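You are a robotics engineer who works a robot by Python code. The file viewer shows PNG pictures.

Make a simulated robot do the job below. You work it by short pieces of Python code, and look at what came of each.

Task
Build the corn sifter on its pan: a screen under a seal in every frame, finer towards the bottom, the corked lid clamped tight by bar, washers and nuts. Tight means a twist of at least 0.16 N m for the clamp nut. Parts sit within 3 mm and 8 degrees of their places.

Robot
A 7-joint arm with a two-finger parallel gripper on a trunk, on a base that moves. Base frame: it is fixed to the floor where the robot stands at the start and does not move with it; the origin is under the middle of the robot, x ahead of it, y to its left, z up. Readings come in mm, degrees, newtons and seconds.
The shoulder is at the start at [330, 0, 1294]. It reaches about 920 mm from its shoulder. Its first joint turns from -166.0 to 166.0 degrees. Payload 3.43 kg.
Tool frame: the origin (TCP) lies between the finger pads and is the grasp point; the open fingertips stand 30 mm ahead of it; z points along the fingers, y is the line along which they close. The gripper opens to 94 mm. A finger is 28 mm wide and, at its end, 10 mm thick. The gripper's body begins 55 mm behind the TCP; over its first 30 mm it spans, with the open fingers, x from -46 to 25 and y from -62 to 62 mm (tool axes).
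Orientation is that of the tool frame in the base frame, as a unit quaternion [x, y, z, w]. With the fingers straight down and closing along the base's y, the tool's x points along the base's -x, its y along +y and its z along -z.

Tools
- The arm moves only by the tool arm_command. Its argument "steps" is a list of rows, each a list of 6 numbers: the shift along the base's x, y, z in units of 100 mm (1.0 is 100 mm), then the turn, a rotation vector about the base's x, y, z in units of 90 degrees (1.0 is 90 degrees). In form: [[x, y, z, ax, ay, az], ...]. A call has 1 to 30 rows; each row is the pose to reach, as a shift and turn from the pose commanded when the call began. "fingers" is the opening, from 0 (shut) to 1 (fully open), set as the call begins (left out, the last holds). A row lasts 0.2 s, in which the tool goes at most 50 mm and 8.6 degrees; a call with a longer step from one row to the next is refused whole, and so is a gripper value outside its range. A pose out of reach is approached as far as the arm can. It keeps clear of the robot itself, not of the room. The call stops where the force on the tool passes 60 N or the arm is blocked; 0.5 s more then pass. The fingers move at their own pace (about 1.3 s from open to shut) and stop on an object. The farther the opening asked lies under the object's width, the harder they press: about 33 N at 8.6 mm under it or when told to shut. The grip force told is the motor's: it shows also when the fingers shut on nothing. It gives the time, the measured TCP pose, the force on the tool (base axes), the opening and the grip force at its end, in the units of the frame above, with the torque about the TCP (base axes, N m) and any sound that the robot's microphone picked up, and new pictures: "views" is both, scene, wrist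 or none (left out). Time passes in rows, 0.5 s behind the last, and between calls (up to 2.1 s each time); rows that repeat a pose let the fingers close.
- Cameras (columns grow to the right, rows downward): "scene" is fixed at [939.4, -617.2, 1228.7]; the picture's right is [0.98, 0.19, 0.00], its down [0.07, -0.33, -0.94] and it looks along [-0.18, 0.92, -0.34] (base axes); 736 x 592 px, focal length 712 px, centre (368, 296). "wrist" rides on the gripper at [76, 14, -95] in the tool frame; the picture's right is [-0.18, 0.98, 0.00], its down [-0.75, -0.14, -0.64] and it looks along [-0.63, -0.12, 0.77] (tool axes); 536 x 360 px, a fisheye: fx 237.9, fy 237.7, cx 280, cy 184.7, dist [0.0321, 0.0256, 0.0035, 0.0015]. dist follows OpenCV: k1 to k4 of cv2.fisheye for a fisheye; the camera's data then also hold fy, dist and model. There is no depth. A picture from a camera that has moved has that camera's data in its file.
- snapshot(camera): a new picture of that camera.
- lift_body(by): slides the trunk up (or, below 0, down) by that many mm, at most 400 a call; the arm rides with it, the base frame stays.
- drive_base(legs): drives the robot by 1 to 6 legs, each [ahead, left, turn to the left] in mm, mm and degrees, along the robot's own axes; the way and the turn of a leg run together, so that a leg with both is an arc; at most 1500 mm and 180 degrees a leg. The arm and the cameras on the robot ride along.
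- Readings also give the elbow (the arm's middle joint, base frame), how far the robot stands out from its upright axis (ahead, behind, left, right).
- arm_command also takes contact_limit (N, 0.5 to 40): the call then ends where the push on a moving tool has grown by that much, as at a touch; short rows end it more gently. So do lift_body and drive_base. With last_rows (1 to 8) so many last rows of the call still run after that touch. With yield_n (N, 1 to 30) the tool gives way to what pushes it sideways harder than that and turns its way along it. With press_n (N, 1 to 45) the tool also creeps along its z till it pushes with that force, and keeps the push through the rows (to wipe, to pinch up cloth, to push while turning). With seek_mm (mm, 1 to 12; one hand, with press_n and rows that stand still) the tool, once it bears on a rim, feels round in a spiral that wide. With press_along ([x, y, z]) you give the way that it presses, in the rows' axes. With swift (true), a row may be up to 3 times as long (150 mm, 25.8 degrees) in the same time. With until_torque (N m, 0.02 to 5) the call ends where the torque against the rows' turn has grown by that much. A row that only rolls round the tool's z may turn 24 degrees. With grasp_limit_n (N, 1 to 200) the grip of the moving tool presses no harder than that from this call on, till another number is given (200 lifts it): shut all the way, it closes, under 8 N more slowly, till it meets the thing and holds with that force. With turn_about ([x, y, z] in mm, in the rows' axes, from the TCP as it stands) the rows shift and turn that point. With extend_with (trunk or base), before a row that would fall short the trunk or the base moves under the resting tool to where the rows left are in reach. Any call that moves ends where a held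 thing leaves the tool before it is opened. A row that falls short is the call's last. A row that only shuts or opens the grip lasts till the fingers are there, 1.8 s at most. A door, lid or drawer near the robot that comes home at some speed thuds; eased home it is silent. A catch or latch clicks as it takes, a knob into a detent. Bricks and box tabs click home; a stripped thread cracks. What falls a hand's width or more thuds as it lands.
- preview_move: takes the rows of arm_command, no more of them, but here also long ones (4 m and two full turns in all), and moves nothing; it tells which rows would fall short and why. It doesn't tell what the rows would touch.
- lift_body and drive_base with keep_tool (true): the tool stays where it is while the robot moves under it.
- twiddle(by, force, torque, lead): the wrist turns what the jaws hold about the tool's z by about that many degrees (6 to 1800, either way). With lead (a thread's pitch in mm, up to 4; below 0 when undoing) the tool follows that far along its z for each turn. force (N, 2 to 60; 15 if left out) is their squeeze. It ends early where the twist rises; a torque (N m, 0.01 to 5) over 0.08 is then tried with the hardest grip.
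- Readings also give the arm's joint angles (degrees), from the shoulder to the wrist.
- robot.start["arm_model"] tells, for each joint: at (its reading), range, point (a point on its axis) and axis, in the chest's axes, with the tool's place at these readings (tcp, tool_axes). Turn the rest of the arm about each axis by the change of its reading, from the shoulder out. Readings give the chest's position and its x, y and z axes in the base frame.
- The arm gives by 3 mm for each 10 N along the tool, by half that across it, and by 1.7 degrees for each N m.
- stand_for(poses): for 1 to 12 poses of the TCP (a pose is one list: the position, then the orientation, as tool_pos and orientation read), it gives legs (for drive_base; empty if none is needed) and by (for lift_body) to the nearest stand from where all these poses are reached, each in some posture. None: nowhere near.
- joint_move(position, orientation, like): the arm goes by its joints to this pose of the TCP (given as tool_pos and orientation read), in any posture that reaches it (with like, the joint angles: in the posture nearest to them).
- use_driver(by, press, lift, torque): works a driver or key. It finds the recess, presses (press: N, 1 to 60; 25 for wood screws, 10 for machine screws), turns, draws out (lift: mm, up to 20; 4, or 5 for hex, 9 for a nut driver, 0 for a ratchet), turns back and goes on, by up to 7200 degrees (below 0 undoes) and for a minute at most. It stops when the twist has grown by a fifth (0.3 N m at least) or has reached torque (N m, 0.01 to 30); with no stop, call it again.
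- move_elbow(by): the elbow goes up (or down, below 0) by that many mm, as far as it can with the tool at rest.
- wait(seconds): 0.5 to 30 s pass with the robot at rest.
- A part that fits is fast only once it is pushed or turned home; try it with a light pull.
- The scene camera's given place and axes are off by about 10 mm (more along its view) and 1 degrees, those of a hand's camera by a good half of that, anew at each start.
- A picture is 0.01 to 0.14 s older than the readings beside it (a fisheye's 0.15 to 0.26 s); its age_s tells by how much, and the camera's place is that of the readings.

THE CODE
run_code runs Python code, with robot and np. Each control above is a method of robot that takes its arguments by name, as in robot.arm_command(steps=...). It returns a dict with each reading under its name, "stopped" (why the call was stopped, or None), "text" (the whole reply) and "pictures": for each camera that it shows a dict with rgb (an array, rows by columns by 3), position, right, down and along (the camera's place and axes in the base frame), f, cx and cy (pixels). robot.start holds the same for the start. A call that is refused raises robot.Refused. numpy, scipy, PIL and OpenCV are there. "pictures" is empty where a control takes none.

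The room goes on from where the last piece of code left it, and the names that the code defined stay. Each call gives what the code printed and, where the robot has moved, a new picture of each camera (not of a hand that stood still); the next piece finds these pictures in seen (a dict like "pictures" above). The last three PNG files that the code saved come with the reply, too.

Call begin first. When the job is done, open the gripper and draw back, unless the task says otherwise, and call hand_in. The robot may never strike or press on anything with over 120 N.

Request:
begin()

```text
The code runs in /workdir/runs/start0.
time: 0.0
tool_pos: [697.6, -180.5, 1078.8]
orientation: [0.0, 1.0, 0.0, 0.0]
force: [0.2, 0.2, 0.0]
ft_torque: [-0.02, 0.01, 0.01]
grip_width: 94.0
grip_force: 0.0
joint angles: [-28.7, 77.9, 81.8, 110.2, -81.3, -101.7, -79.8]
elbow: [665.7, 145.2, 1222.2]
trunk travel left (down, up): [-489.0, 121.0]
robot x, y, heading: [2.5, 0.9, 0.2]
stands out: [804.0, 450.0, 290.0, 290.0]
chest position: [329.9, -0.1, 1294.0]
chest axes: [[1.0, 0.0, -0.0002], [0.0, 1.0, 0.0], [0.0002, 0.0, 1.0]]
at 0 s; pictures: scene, wrist
```

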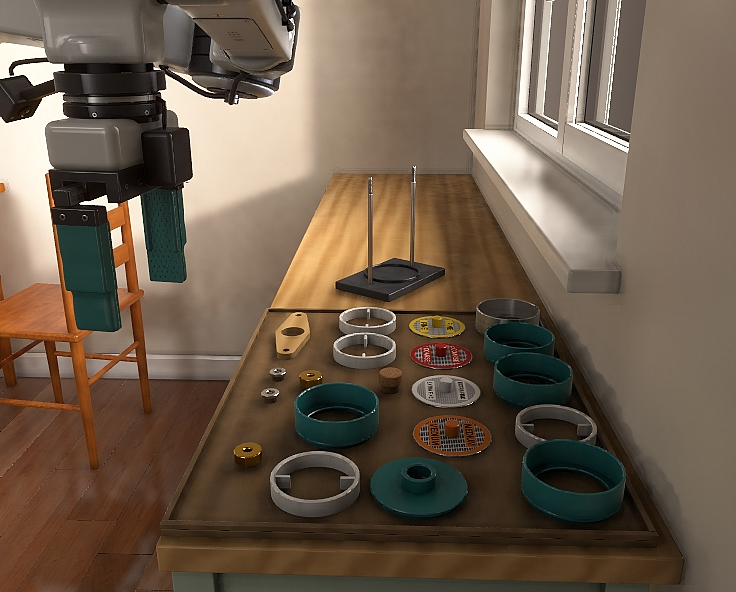

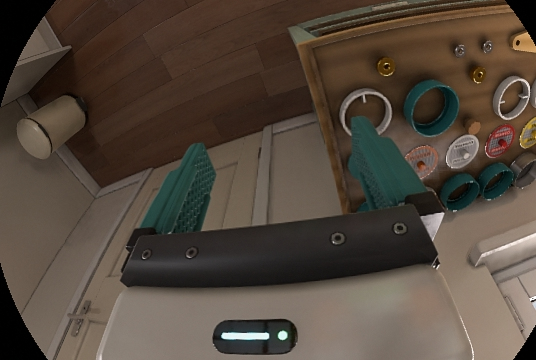

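```python
import numpy as np, cv2, os
from PIL import Image
s=robot.start
for k,v in s.items():
    if k!='pictures': print(k, v)
for k,p in s['pictures'].items():
    print(k,{a:(b if a!='rgb' else b.shape) for a,b in p.items()})
im=s['pictures']['scene']['rgb']
Image.fromarray(im[280:560,150:680]).resize((1590,840),Image.LANCZOS).save('a.png')
Image.fromarray(im[150:320,300:480]).resize((900,850),Image.LANCZOS).save('b.png')
print(os.getcwd())
```

```text
stopped None
text time: 0.0
tool_pos: [697.6, -180.5, 1078.8]
orientation: [0.0, 1.0, 0.0, 0.0]
force: [0.2, 0.2, 0.0]
ft_torque: [-0.02, 0.01, 0.01]
grip_width: 94.0
grip_force: 0.0
joint angles: [-28.7, 77.9, 81.8, 110.2, -81.3, -101.7, -79.8]
elbow: [665.7, 145.2, 1222.2]
trunk travel left (down, up): [-489.0, 121.0]
robot x, y, heading: [2.5, 0.9, 0.2]
stands out: [804.0, 450.0, 290.0, 290.0]
chest position: [329.9, -0.1, 1294.0]
chest axes: [[1.0, 0.0, -0.0002], [0.0, 1.0, 0.0], [0.0002, 0.0, 1.0]]
time 0.0
tool_pos [697.6, -180.5, 1078.8]
orientation [0.0, 1.0, 0.0, 0.0]
force [0.2, 0.2, 0.0]
ft_torque [-0.02, 0.01, 0.01]
grip_width 94.0
grip_force 0.0
joint angles [-28.7, 77.9, 81.8, 110.2, -81.3, -101.7, -79.8]
elbow [665.7, 145.2, 1222.2]
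trunk travel left (down, up) [-489.0, 121.0]
robot x, y, heading [2.5, 0.9, 0.2]
stands out [804.0, 450.0, 290.0, 290.0]
chest position [329.9, -0.1, 1294.0]
chest axes [[1.0, 0.0, -0.0002], [0.0, 1.0, 0.0], [0.0002, 0.0, 1.0]]
arm_model {'at': [-28.67, 77.93, 81.77, 110.23, -81.33, -101.75, -79.8], 'range': [[-164.0, 164.0], [-66.0, 124.0], [-147.0, 147.0], [2.0, 147.0], [-164.0, 164.0], [-115.0, 115.0], [-172.0, 172.0]], 'point': [[-0.3, 0.0, 100.3], [-0.3, 0.0, 0.3], [95.2, 52.2, -23.0], [336.9, 142.0, -71.9], [391.8, 46.0, -56.0], [367.1, -181.0, -10.5], [367.1, -181.0, -80.5]], 'axis': [[0.0002, 0.0, -1.0], [0.4798, -0.8774, 0.0001], [0.858, 0.4692, -0.2088], [-0.1126, -0.2249, -0.9679], [0.1735, -0.9635, 0.2037], [-0.9842, -0.1773, -0.0002], [0.0002, 0.0, -1.0]], 'slides': [False, False, False, False, False, False, False], 'tcp': [367.1, -181.0, -215.5], 'tool_axes': [[-1.0, -0.0002, -0.0002], [-0.0002, 1.0, 0.0], [0.0002, 0.0, -1.0]]}
scene {'position': array([ 939.4, -617.2, 1228.7]), 'right': array([0.9813, 0.1923, 0.    ]), 'down': array([ 0.0653, -0.3331, -0.9406]), 'along': array([-0.1809,  0.9231, -0.3395]), 'f': 712.4, 'cx': 368.0, 'cy': 296.0, 'age_s': 0.118, 'rgb': (592, 736, 3)}
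wrist {'position': array([ 621.5, -167.6, 1173. ]), 'right': array([ 1.849e-01,  9.827e-01, -1.000e-04]), 'down': array([ 0.7534, -0.1416,  0.6422]), 'along': array([ 0.631 , -0.1189, -0.7666]), 'f': 237.9, 'cx': 280.0, 'cy': 184.7, 'fy': 237.7, 'dist': array([0.0321, 0.0256, 0.0035, 0.0015]), 'model': 'fisheye', 'age_s': 0.234, 'rgb': (360, 536, 3)}
/workdir/runs/start0
at 0 s; pictures: a.png, b.png
```

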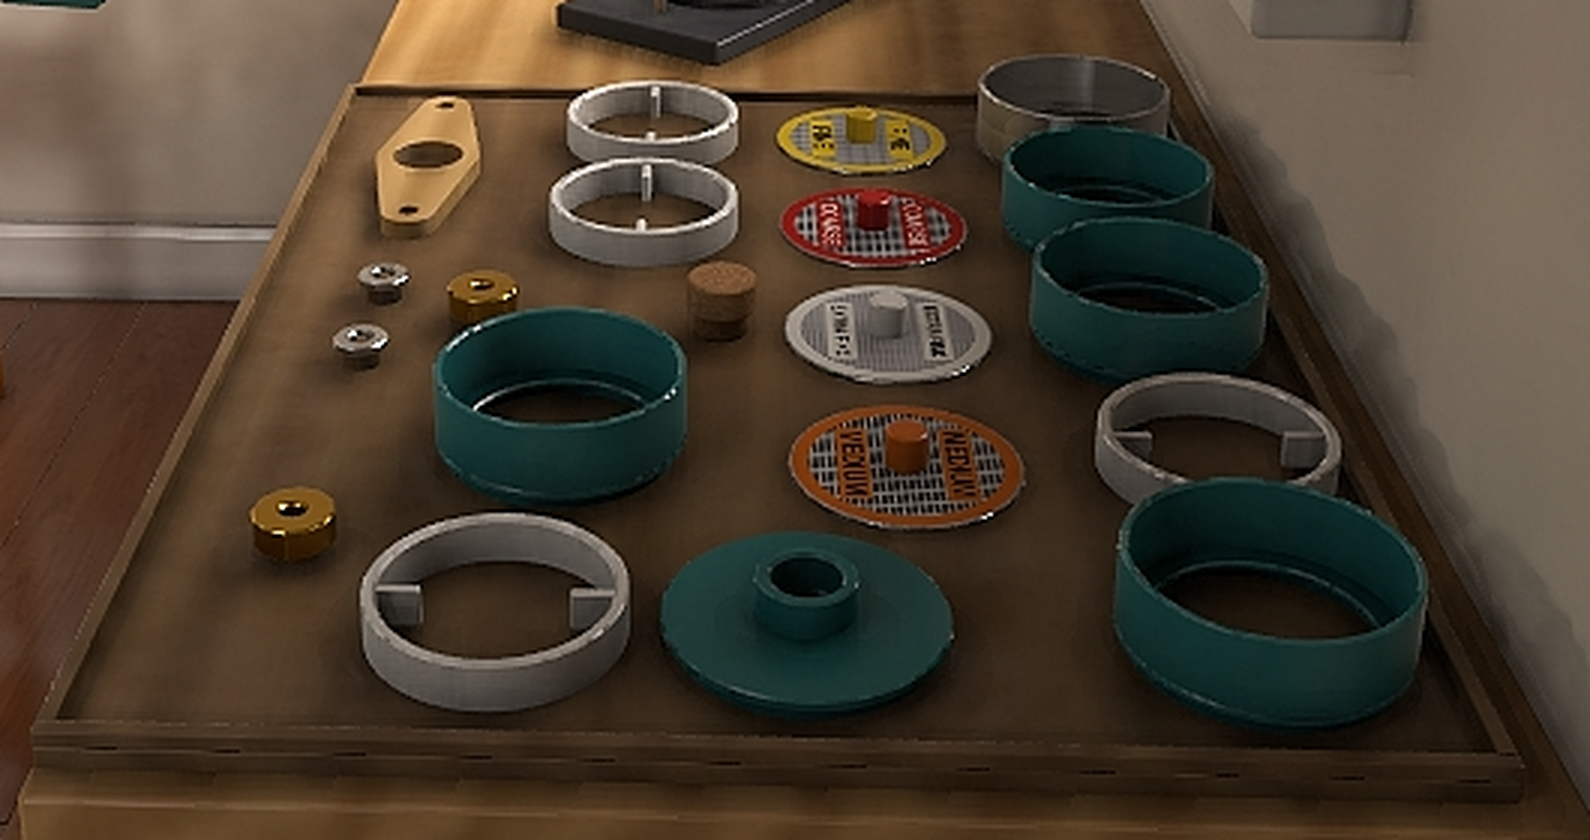

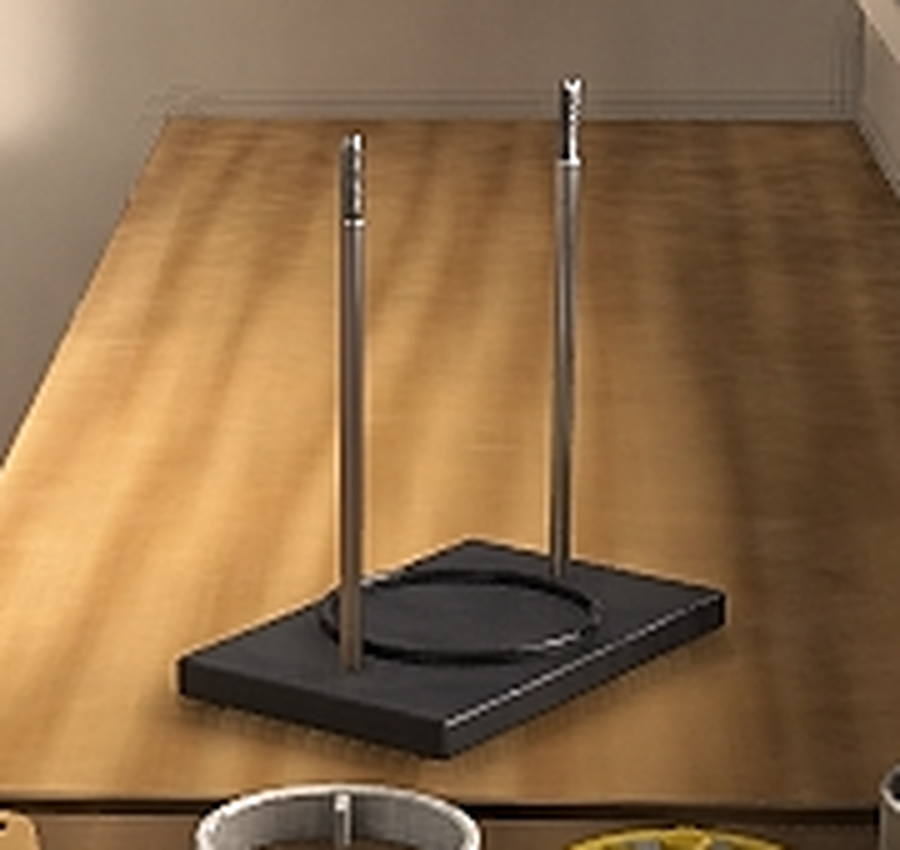

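```python
from scipy.spatial.transform import Rotation as Rot
from scipy.optimize import least_squares
np.set_printoptions(precision=2,suppress=True,linewidth=160)
def camR(p): return np.array([p['right'],p['down'],p['along']],float)  # rows
def ray(p,u,v):
    if p.get('model')=='fisheye':
        x=(u-p['cx'])/p['f']; y=(v-p['cy'])/p['fy']; td=np.hypot(x,y); k=p['dist']; t=td
        for _ in range(20):
            t2=t*t
            t-= (t*(1+k[0]*t2+k[1]*t2**2+k[2]*t2**3+k[3]*t2**4)-td)/(1+3*k[0]*t2+5*k[1]*t2**2+7*k[2]*t2**3+9*k[3]*t2**4)
        s=np.sin(t)/max(td,1e-9); d=np.array([x*s,y*s,np.cos(t)])
    else:
        d=np.array([(u-p['cx'])/p['f'],(v-p['cy'])/p['f'],1.0])
    d=camR(p).T@d
    return np.array(p['position'],float), d/np.linalg.norm(d)
def proj(p,X):
    X=np.atleast_2d(X).astype(float); c=(X-np.array(p['position']))@camR(p).T
    if p.get('model')=='fisheye':
        r=np.hypot(c[:,0],c[:,1]); t=np.arctan2(r,c[:,2]); k=p['dist']; t2=t*t
        td=t*(1+k[0]*t2+k[1]*t2**2+k[2]*t2**3+k[3]*t2**4); s=td/np.maximum(r,1e-9)
        return np.stack([p['cx']+p['f']*c[:,0]*s,p['cy']+p['fy']*c[:,1]*s],1)
    return np.stack([p['cx']+p['f']*c[:,0]/c[:,2],p['cy']+p['f']*c[:,1]/c[:,2]],1)
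def onz(p,u,v,z):
    o,d=ray(p,u,v); return o+d*(z-o[2])/d[2]
def tri(obs):
    A=np.zeros((3,3));b=np.zeros(3)
    rs=[ray(*o) for o in obs]
    for o,d in rs:
        M=np.eye(3)-np.outer(d,d);A+=M;b+=M@o
    X=np.linalg.solve(A,b)
    return X,[np.linalg.norm(np.cross(X-o,d)) for o,d in rs]
S0=robot.start['pictures']['scene'];W0=robot.start['pictures']['wrist']
for n,a,b in [('brass1',(247,449),(386,66)),('brass2',(310,376),(479,75)),('nut1',(270,393),(460,49)),('nut2',(278,371),(488,45)),('cork',(390,372),(475,126)),('medium',(452,423),(424,163))]:
    print(n,tri([(S0,*a),(W0,*b)]))
Image.fromarray(W0['rgb'][0:230,280:536]).resize((1280,1150),Image.LANCZOS).save('a.png')
```

```text
brass1 (array([704.11, -34.43, 845.08]), [np.float64(2.2069937159918003), np.float64(2.2069937159918314)])
brass2 (array([722.87, 131.43, 847.63]), [np.float64(2.1538112046062974), np.float64(2.153811204606495)])
nut1 (array([684.19,  93.42, 839.44]), [np.float64(1.2547940766188235), np.float64(1.2547940766185501)])
nut2 (array([676.68, 146.53, 841.79]), [np.float64(0.9762083346038573), np.float64(0.9762083346036619)])
cork (array([816.39, 146.84, 852.27]), [np.float64(0.3350356560114571), np.float64(0.33503565601113544)])
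medium (array([897.2 ,  61.52, 838.19]), [np.float64(2.193770390113241), np.float64(2.193770390113272)])
at 0 s; pictures: a.png
```

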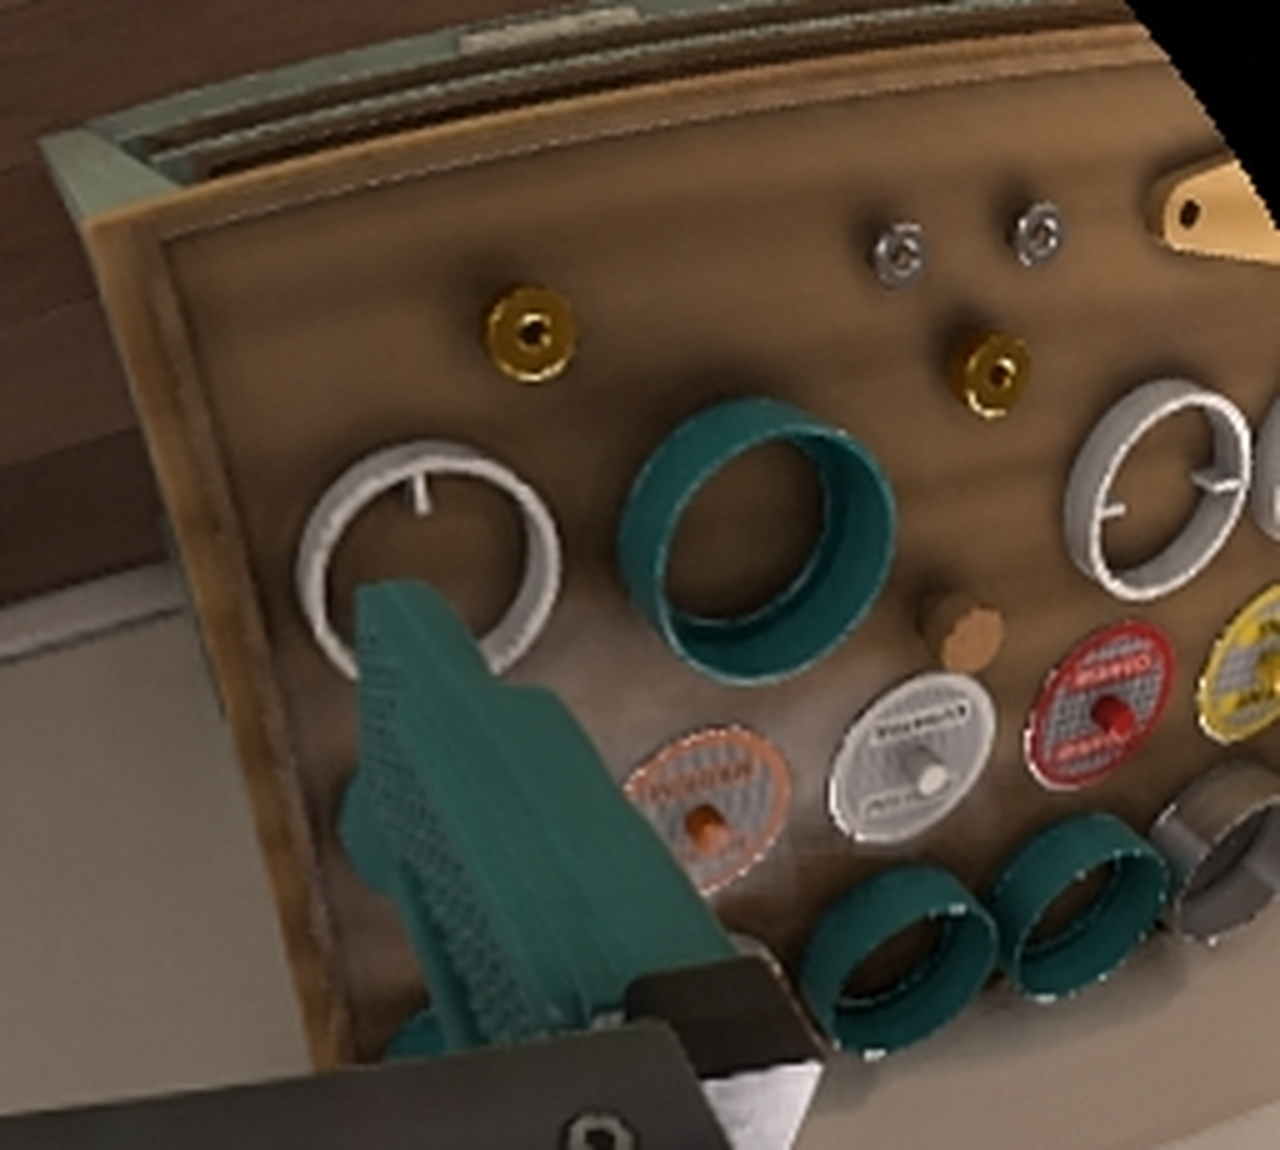

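```python
for n,uv,z in [('seal A',(314,473),845),('lid',(419,485),835),('frame A',(573,465),860),('seal B',(556,425),845),('frame B',(336,402),860),('frame C',(533,369),860),('frame D',(519,335),860),('pan',(507,309),860),('seal C',(364,344),845),('seal D',(367,317),845),('bar',(293,332),840),('fine',(437,327),830),('coarse',(441,356),830),('xfine',(446,391),830),('medium',(452,435),830),
  ('base c',(392,273),835),('rod1 foot',(370,283),835),('rod2 foot',(412,265),835),('tray nl',(162,524),835),('tray nr',(657,535),835),('tray fl',(268,310),835),('tray fr',(540,312),835),('table nr',(683,558),825),('table fr',(471,174),825),('table fl',(334,174),825)]:
    print(n,onz(S0,*uv,z))
# rod heights
for foot,top in [((370,283),(370,177)),((412,265),(414,166))]:
    P=onz(S0,*foot,835);o,d=ray(S0,*top);t=np.dot(P[:2]-o[:2],d[:2])/np.dot(d[:2],d[:2]);print(o+t*d)
# sill: assume front edge parallel to y
for z in (950,975,1000,1025):
    print(z,onz(S0,569,269,z),onz(S0,464,130,z),onz(S0,620,269,z))
```

```text
seal A [779.37 -64.43 845.  ]
lid [877.02 -50.09 835.  ]
frame A [1016.05  -27.8   860.  ]
seal B [1007.05   70.34  845.  ]
frame B [773.86  47.91 860.  ]
frame C [984.29 172.42 860.  ]
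frame D [968.32 274.51 860.  ]
pan [951.55 369.55 860.  ]
seal C [766.05 239.56 845.  ]
seal D [750.96 336.77 845.  ]
bar [657.28 272.64 840.  ]
fine [852.4  354.56 830.  ]
coarse [868.13 253.82 830.  ]
xfine [883.87 154.36 830.  ]
medium [899.42  54.22 830.  ]
base c [748.43 580.37 835.  ]
rod1 foot [720.36 518.36 835.  ]
rod2 foot [777.03 634.79 835.  ]
tray nl [ 666.65 -149.53  835.  ]
tray nr [1083.1   -82.68  835.  ]
tray fl [590.37 361.11 835.  ]
tray fr [1002.16  433.08  835.  ]
table nr [1102.56  -95.59  825.  ]
table fr [ 825.8  1663.42  825.  ]
table fl [ 398.82 1579.74  825.  ]
[ 720.18  518.32 1017.22]
[ 776.73  634.75 1017.77]
950 [1025.15  290.84  950.  ] [ 791.44 1760.69  950.  ] [1089.59  303.46  950.  ]
975 [1017.46  209.38  975.  ] [ 804.71 1547.39  975.  ] [1076.12  220.88  975.  ]
1000 [1009.77  127.93 1000.  ] [ 817.99 1334.09 1000.  ] [1062.65  138.29 1000.  ]
1025 [1002.08   46.48 1025.  ] [ 831.26 1120.79 1025.  ] [1049.17   55.71 1025.  ]
at 0 s; pictures: none, as the robot has not moved
```

```python
RD=Rot.from_quat([0,1,0,0])
def Rz(a): return Rot.from_euler('z',a,degrees=True)
def ori(yaw=0): return Rz(yaw)*RD
poses=[]
for P in [(1016,-28,870),(951,369,870),(748,580,1080),(748,580,870),(660,270,860),(704,-34,860),(779,-64,860),(777,635,1060)]:
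    poses.append(list(P)+list(ori(10).as_quat()))
print(robot.stand_for(poses=poses))
for P in poses:
    d=(np.array(P[:3])-np.array(robot.start['tool_pos']))/100
    r=robot.preview_move(steps=[[d[0],d[1],0,0,0,10/90],[*d,0,0,10/90]])
    print(P[:3],r['text'])
```

```text
{'stopped': None, 'text': 'legs: [[225.0, 150.0, 0.0]]\nby: 0.0', 'legs': [[225.0, 150.0, 0.0]], 'by': 0.0, 'pictures': {}}
[1016, -28, 870] would fall short: row 2 (row 2: joint 4 at its end (1 is at the shoulder); short by 63.0 mm and 0.0 degrees; the last pose is in reach with the trunk moved by -50.0 mm; with extend_with the robot looks for a place from which the rows are in reach)
[951, 369, 870] would fall short: row 1, 2 (row 1: the arm is stretched; short by 23.0 mm and 0.0 degrees; no clear posture reaches the last pose from here; it does with the base 71.0 mm ahead and 71.0 to the left; with extend_with the robot looks for a place from which the rows are in reach)
[748, 580, 1080] would fall short: row 1, 2 (row 1: the arm would meet the robot's body; short by 60.0 mm and 1.0 degrees; the last pose is in reach with the trunk moved by 50.0 mm; with extend_with the robot looks for a place from which the rows are in reach)
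[748, 580, 870] would fall short: row 1, 2 (row 1: the arm would meet the robot's body; short by 60.0 mm and 1.0 degrees; the last pose is in reach with the trunk moved by -150.0 mm; with extend_with the robot looks for a place from which the rows are in reach)
[660, 270, 860] every row is in reach
[704, -34, 860] every row is in reach
[779, -64, 860] every row is in reach
[777, 635, 1060] would fall short: row 1, 2 (row 1: the arm would meet the robot's body; short by 131.0 mm and 1.0 degrees; no clear posture reaches the last pose from here; it does with the base 141.0 mm ahead and 141.0 to the left; with extend_with the robot looks for a place from which the rows are in reach)
at 0 s; pictures: scene, wrist
```

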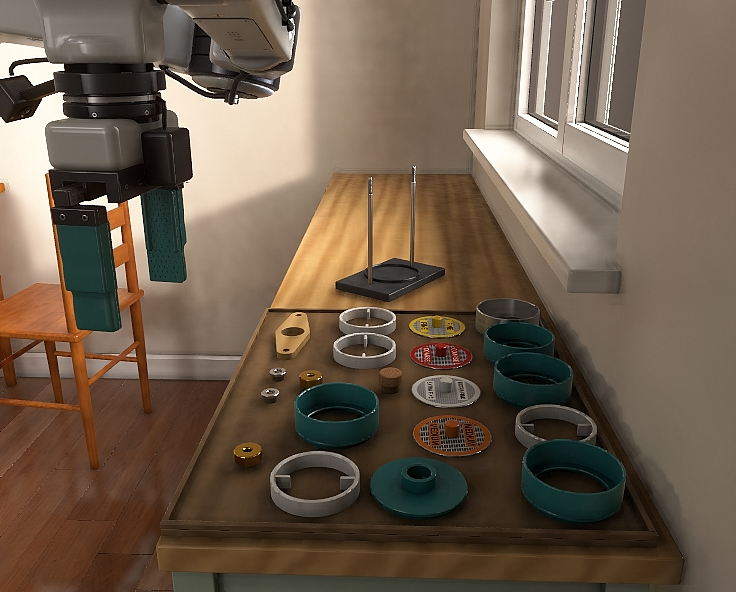

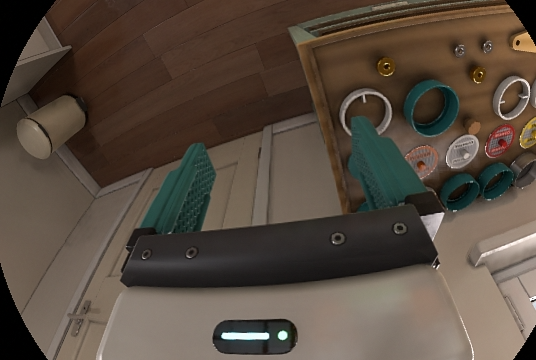

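```python
st={'r':robot.start}
LOG=[]
def upd(r):
    if 'tool_pos' in r: st['r']=r
    return r
def pos(): return np.array(st['r']['tool_pos'],float)
def rot(): return Rot.from_quat(st['r']['orientation'])
def yaw_of(R=None):
    R=R or rot(); y=R.apply([0,1,0]); return np.degrees(np.arctan2(-y[0],y[1]))
def tilt_of(R=None):
    R=R or rot(); return np.degrees(R.apply([0,0,1])[:2])
def brief(r,tag=''):
    print(tag,'t',r.get('time'),'pos',r['tool_pos'],'yaw %.1f'%yaw_of(Rot.from_quat(r['orientation'])),'tilt',tilt_of(Rot.from_quat(r['orientation'])),'F',r['force'],'T',r['ft_torque'],'w',r['grip_width'],'gf',r['grip_force'],'STOP' if r['stopped'] else '',r['stopped'] or '', [l for l in r['text'].split('\n') if any(w in l.lower() for w in ('sound','heard','short','note'))] or '')
def cmd(steps,**k):
    return upd(robot.arm_command(steps=[[float(x) for x in s] for s in steps],**k))
def rows_to(dp,rv,v=40,w=8,ease=True):
    n=int(max(1,np.ceil(np.linalg.norm(dp)/v),np.ceil(np.degrees(np.linalg.norm(rv))/w)))
    fr=np.arange(1,n+1)/n
    return [list(np.array(dp)*f/100)+list(np.degrees(rv)*f/90) for f in fr]
def goto(P=None,R=None,v=35,w=8,quiet=False,**k):
    P=pos() if P is None else np.array(P,float)
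    R=rot() if R is None else (ori(R) if np.isscalar(R) else R)
    while True:
        dp=P-pos(); rv=(R*rot().inv()).as_rotvec()
        rows=rows_to(dp,rv,v,w)
        if len(rows)>30:
            r=cmd(rows[:30],**k)
            if r['stopped']: break
        else:
            r=cmd(rows,**k); break
    if not quiet: brief(r)
    return r
def snap(c='wrist'):
    return robot.snapshot(camera=c)['pictures'][c]
def save(p,name,box=None,s=2):
    im=p['rgb'] if isinstance(p,dict) else p
    if box: im=im[box[1]:box[3],box[0]:box[2]]
    Image.fromarray(im).resize((int(im.shape[1]*s),int(im.shape[0]*s)),Image.LANCZOS).save(name)
r=goto(None,-80); r=goto(None,-160)
print(r['text'])
Wb=snap(); save(Wb,'a.png')
```

```text
t 2.7 pos [697.3, -180.1, 1078.9] yaw -80.3 tilt [-0.09  0.07] F [0.1, -0.4, 0.0] T [-0.02, -0.01, -0.02] w 94.0 gf 0.1   
 t 5.3 pos [697.4, -180.5, 1078.4] yaw -159.5 tilt [-0.34 -0.06] F [-0.5, 0.2, 0.1] T [-0.01, 0.02, -0.02] w 94.0 gf 0.0   
time: 5.3
tool_pos: [697.4, -180.5, 1078.4]
orientation: [0.984, 0.178, -0.003, 0.0]
force: [-0.5, 0.2, 0.1]
ft_torque: [-0.01, 0.02, -0.02]
grip_width: 94.0
grip_force: 0.0
joint angles: [-29.2, 85.7, 88.2, 110.0, -86.8, -93.2, 78.8]
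elbow: [670.2, 148.0, 1269.2]
joints allow a turn about the tool's z of: [90.0, -250.0]
trunk travel left (down, up): [-489.0, 121.0]
robot x, y, heading: [2.5, 0.9, 0.2]
stands out: [804.0, 450.0, 290.0, 290.0]
chest position: [329.9, 0.2, 1294.3]
chest axes: [[1.0, 0.0, -0.0002], [0.0, 1.0, 0.0], [0.0002, 0.0, 1.0]]
at 5 s; pictures: scene, wrist, a.png
```

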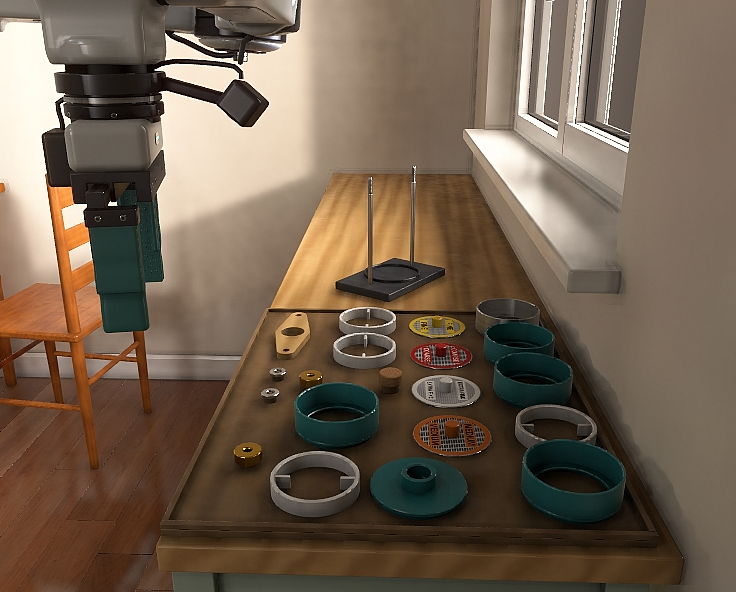

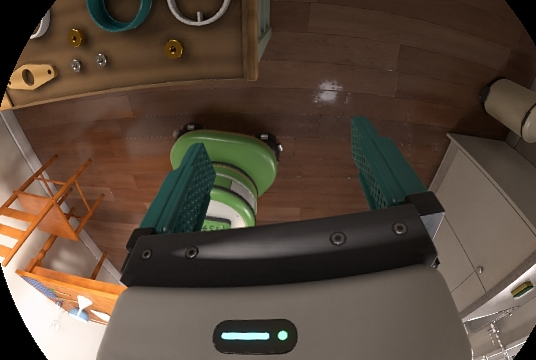

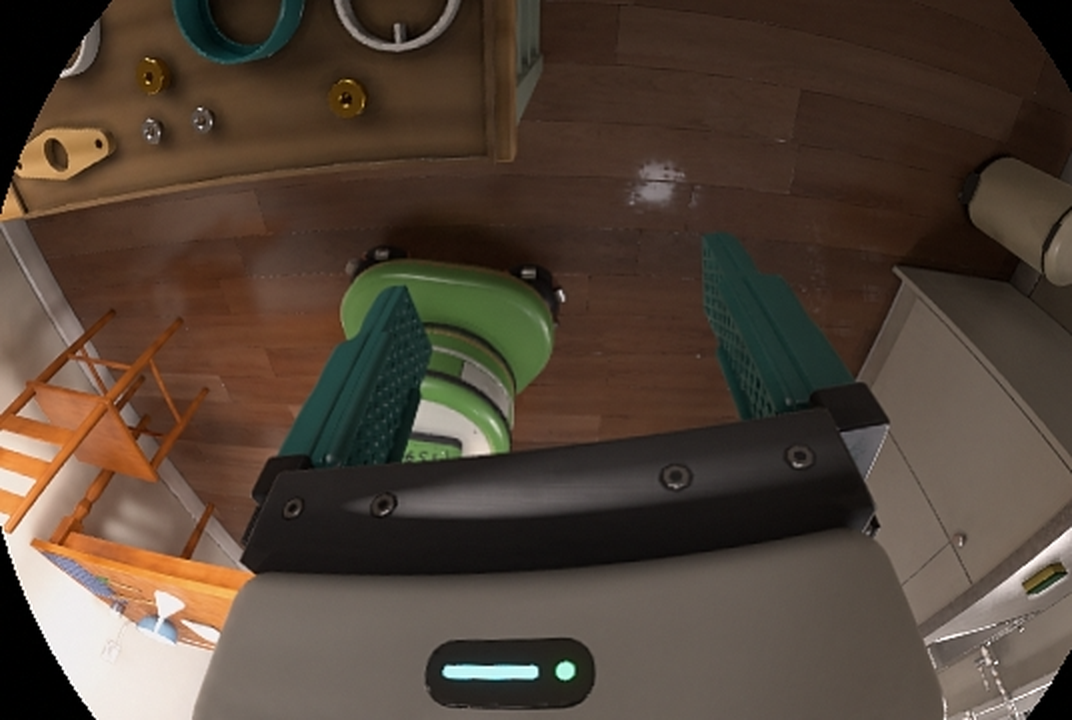

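```python
for uv,z in [((190,123),50),((266,133),50),((228,131),200),((228,131),300),((171,155),250),((278,165),250)]:
    print(uv,z,onz(Wb,*uv,z))
for uv in [(256,80),(150,88),(15,109)]:
    print(onz(Wb,*uv,825))
r=goto(None,-80); r=goto(None,0)
```

```text
(190, 123) 50 [180.45 218.64  50.  ]
(266, 133) 50 [ 178.31 -195.43   50.  ]
(228, 131) 200 [241.17 -16.28 200.  ]
(228, 131) 300 [295.88 -31.94 300.  ]
(171, 155) 250 [ 99.59 257.46 250.  ]
(278, 165) 250 [ 123.96 -270.89  250.  ]
[ 675.07 -149.69  825.  ]
[646.06  19.53 825.  ]
[594.15 377.18 825.  ]
 t 7.8 pos [697.4, -180.5, 1076.8] yaw -80.2 tilt [-0.03  0.32] F [-0.5, 1.0, 0.3] T [0.0, 0.03, -0.01] w 94.0 gf 0.0   
 t 10.6 pos [698.2, -180.9, 1077.5] yaw 0.2 tilt [-0.    0.23] F [-0.1, 0.6, 0.7] T [-0.01, 0.01, 0.02] w 94.0 gf 0.1
at 11 s; pictures: scene, wrist
```

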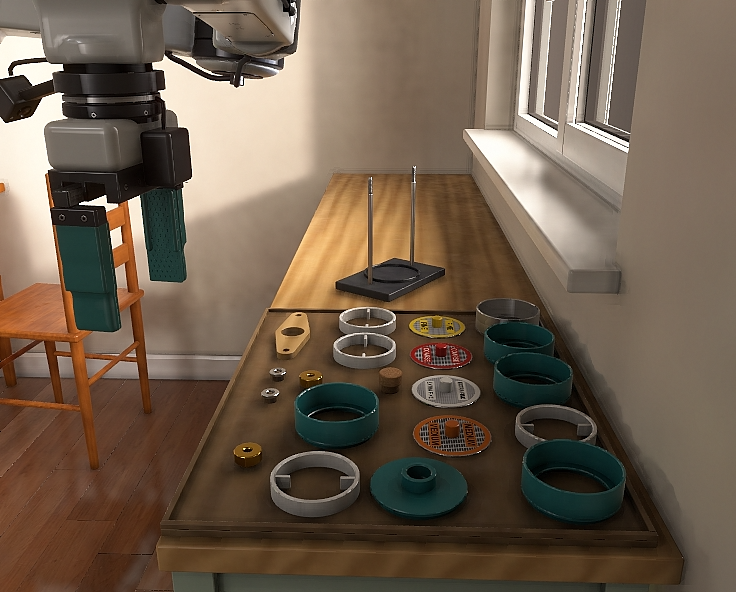

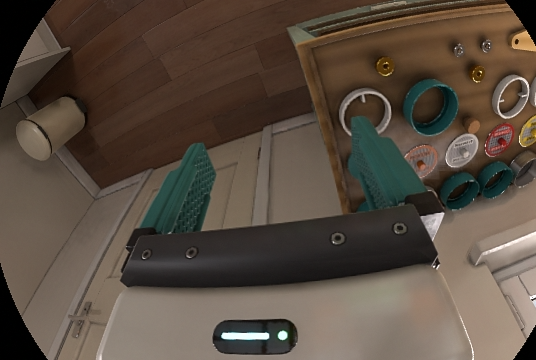

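```python
r=upd(robot.drive_base(legs=[[166,106,0],[0,0,25]])); print(r['text'])
def prev(P,yaw,z0=None):
    P=np.array(P,float); d=(P-pos())/100; rv=np.degrees((ori(yaw)*rot().inv()).as_rotvec())/90
    return robot.preview_move(steps=[[d[0],d[1],0,*rv],[*d,*rv]])['text']
for P in [(1016,-28,870),(951,369,870),(748,580,1080),(748,580,870),(660,270,860),(704,-34,860),(680,140,860),(779,-64,860),(777,635,1060)]:
    print(P,prev(P,10))
```

```text
time: 13.8
tool_pos: [875.7, 236.5, 1077.4]
orientation: [-0.218, 0.976, 0.001, 0.0]
force: [0.4, 0.2, -0.2]
ft_torque: [-0.02, 0.02, 0.0]
grip_width: 94.0
grip_force: 0.0
joint angles: [-28.8, 81.7, 84.4, 110.1, -84.1, -98.2, -80.5]
elbow: [714.2, 520.4, 1242.5]
trunk travel left (down, up): [-486.0, 124.0]
robot x, y, heading: [160.7, 108.3, 24.9]
stands out: [804.0, 450.0, 310.0, 335.0]
chest position: [465.7, 245.9, 1291.7]
chest axes: [[0.9064, 0.4224, -0.0002], [-0.4224, 0.9064, 0.0001], [0.0002, 0.0, 1.0]]
(1016, -28, 870) every row is in reach
(951, 369, 870) every row is in reach
(748, 580, 1080) every row is in reach
(748, 580, 870) every row is in reach
(660, 270, 860) would fall short: row 1, 2 (row 1: joint 4 at its end (1 is at the shoulder); short by 16.0 mm and 1.0 degrees; another posture of the arm reaches the last pose; with extend_with the robot looks for a place from which the rows are in reach)
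(704, -34, 860) every row is in reach
(680, 140, 860) every row is in reach
(779, -64, 860) every row is in reach
(777, 635, 1060) every row is in reach
at 14 s; pictures: scene, wrist
```

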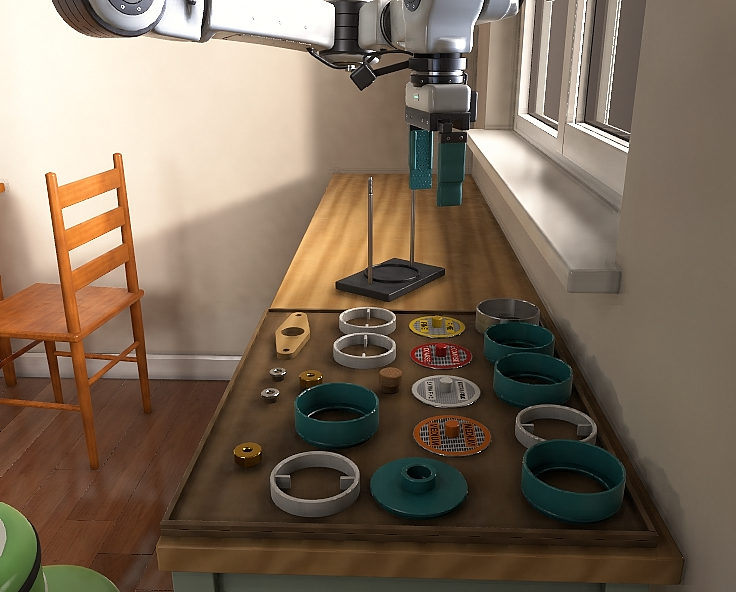

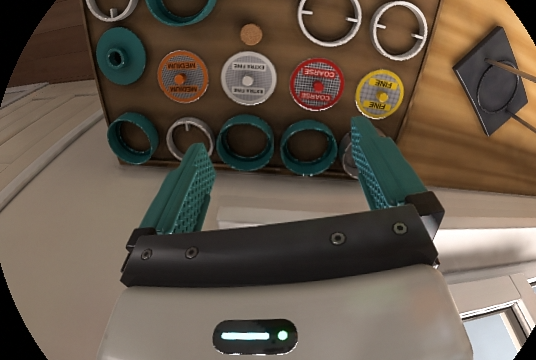

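```python
import pickle
V={}
def grab(name,scene=False):
    upd(robot.wait(seconds=0.5))
    p=dict(snap('wrist')); p['tp']=pos(); p['tq']=rot().as_quat(); p['w']=st['r']['grip_width']; V[name]=p
    if scene:
        q=dict(snap('scene')); q['tp']=pos(); q['tq']=rot().as_quat(); q['w']=st['r']['grip_width']; V[name+'_s']=q
    return p
grab('v0',True)
goto((870,250,960),10); grab('v1',True)
goto((890,100,960),10); grab('v2',True)
goto((790,0,960),10); grab('v3',True)
goto((750,170,960),10); grab('v4',True)
def mosaic(names,fn,cols=2,s=1.5):
    ims=[V[n]['rgb'] if isinstance(n,str) else n for n in names]
    while len(ims)%cols: ims.append(np.zeros_like(ims[0]))
    m=np.vstack([np.hstack(ims[i:i+cols]) for i in range(0,len(ims),cols)])
    save(m,fn,s=s)
mosaic(['v1','v2','v3','v4'],'a.png')
```

```text
t 15.7 pos [869.8, 250.7, 960.0] yaw 9.9 tilt [0.11 0.01] F [0.4, -0.6, -0.7] T [-0.02, 0.03, 0.02] w 94.0 gf 0.0   
 t 17.6 pos [889.2, 97.9, 960.1] yaw 10.0 tilt [-0.47  0.07] F [0.1, -0.4, -0.6] T [0.01, 0.01, 0.01] w 94.0 gf 0.1   
 t 19.4 pos [790.6, 0.3, 960.4] yaw 10.1 tilt [ 0.35 -0.08] F [-0.7, -0.4, 0.1] T [0.03, 0.02, -0.04] w 94.0 gf 0.1   
 t 21.3 pos [749.6, 171.5, 961.2] yaw 10.1 tilt [-0.11 -0.01] F [0.0, 0.6, -1.1] T [-0.01, 0.02, 0.0] w 94.0 gf 0.0
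at 22 s; pictures: scene, wrist, a.png
```

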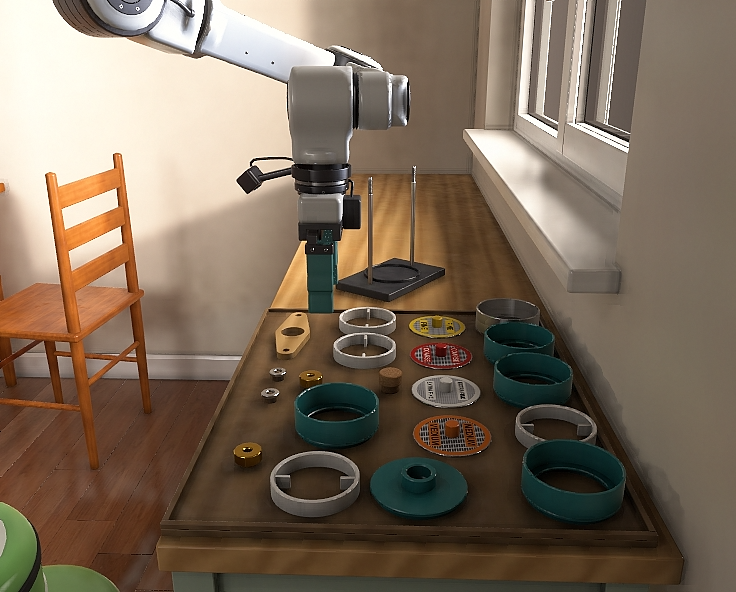

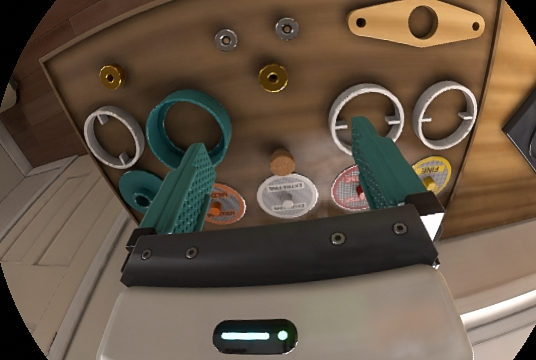

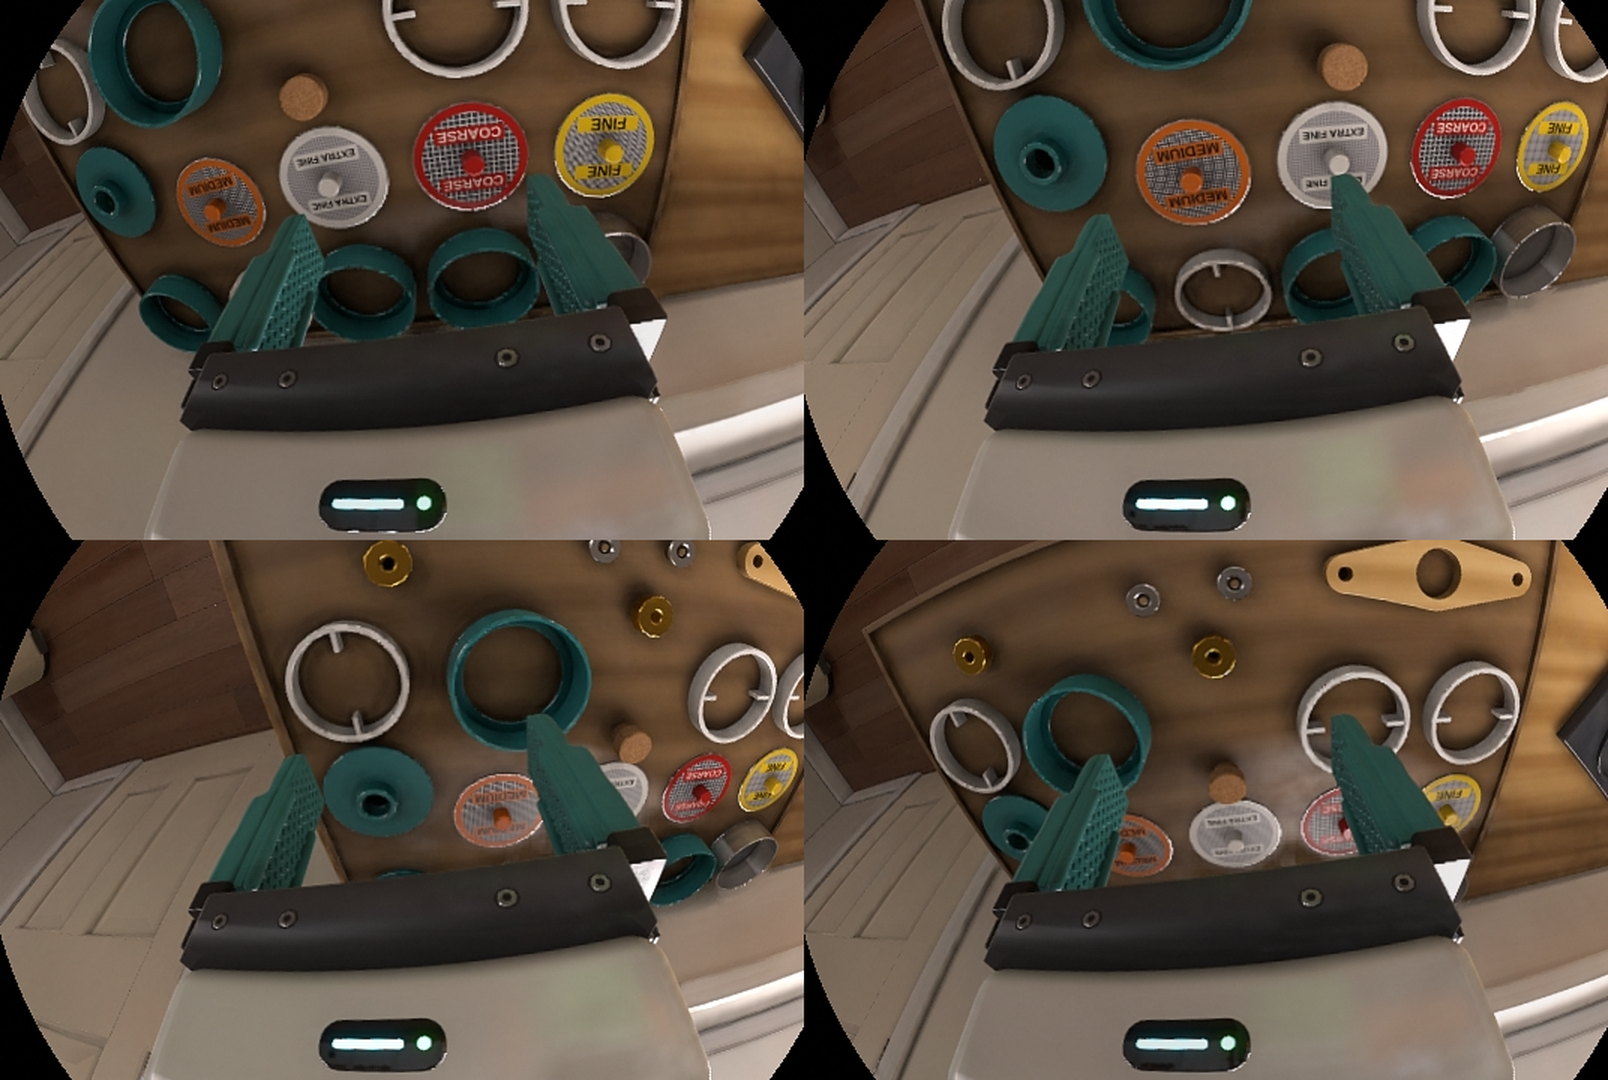

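```python
goto((850,200,960),80); grab('v5',True)
goto((860,80,930),80); grab('v6',True)
goto((860,180,960),0);goto((860,180,960),-80); grab('v7',True)
goto((850,290,930),-80); grab('v8',True)
goto((850,200,960),-165); grab('v9',True)
goto((770,130,920),-165); grab('v10',True)
mosaic(['v5','v6','v7','v8','v9','v10'],'a.png')
```

```text
t 24.2 pos [851.1, 199.6, 959.1] yaw 80.0 tilt [ 0.16 -0.01] F [0.1, 0.4, 0.5] T [-0.01, 0.01, -0.02] w 94.0 gf 0.0   
 t 25.9 pos [860.4, 81.1, 929.0] yaw 79.9 tilt [0.01 0.16] F [0.2, -0.7, 0.5] T [-0.04, 0.03, -0.01] w 94.0 gf 0.1   
 t 28.8 pos [859.0, 178.7, 961.3] yaw -0.2 tilt [0.11 0.11] F [0.8, -0.3, 1.4] T [-0.02, -0.01, -0.01] w 94.0 gf 0.1   
 t 31.1 pos [861.2, 179.8, 960.0] yaw -79.9 tilt [-0.01  0.16] F [-0.9, 0.1, 0.2] T [-0.03, -0.02, 0.04] w 94.0 gf 0.0   
 t 32.7 pos [849.1, 290.4, 929.6] yaw -79.9 tilt [ 0.09 -0.07] F [0.2, 0.4, -0.3] T [0.0, -0.02, 0.01] w 94.0 gf 0.0   
 t 35.8 pos [850.3, 200.1, 960.4] yaw -165.4 tilt [0.2  0.26] F [0.7, -0.1, -0.1] T [0.03, 0.03, 0.04] w 94.0 gf 0.0   
 t 37.4 pos [768.3, 131.1, 919.5] yaw -164.8 tilt [-0.2  -0.26] F [1.4, -0.3, -0.4] T [0.0, 0.01, 0.0] w 94.0 gf 0.0
at 38 s; pictures: scene, wrist, a.png
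```

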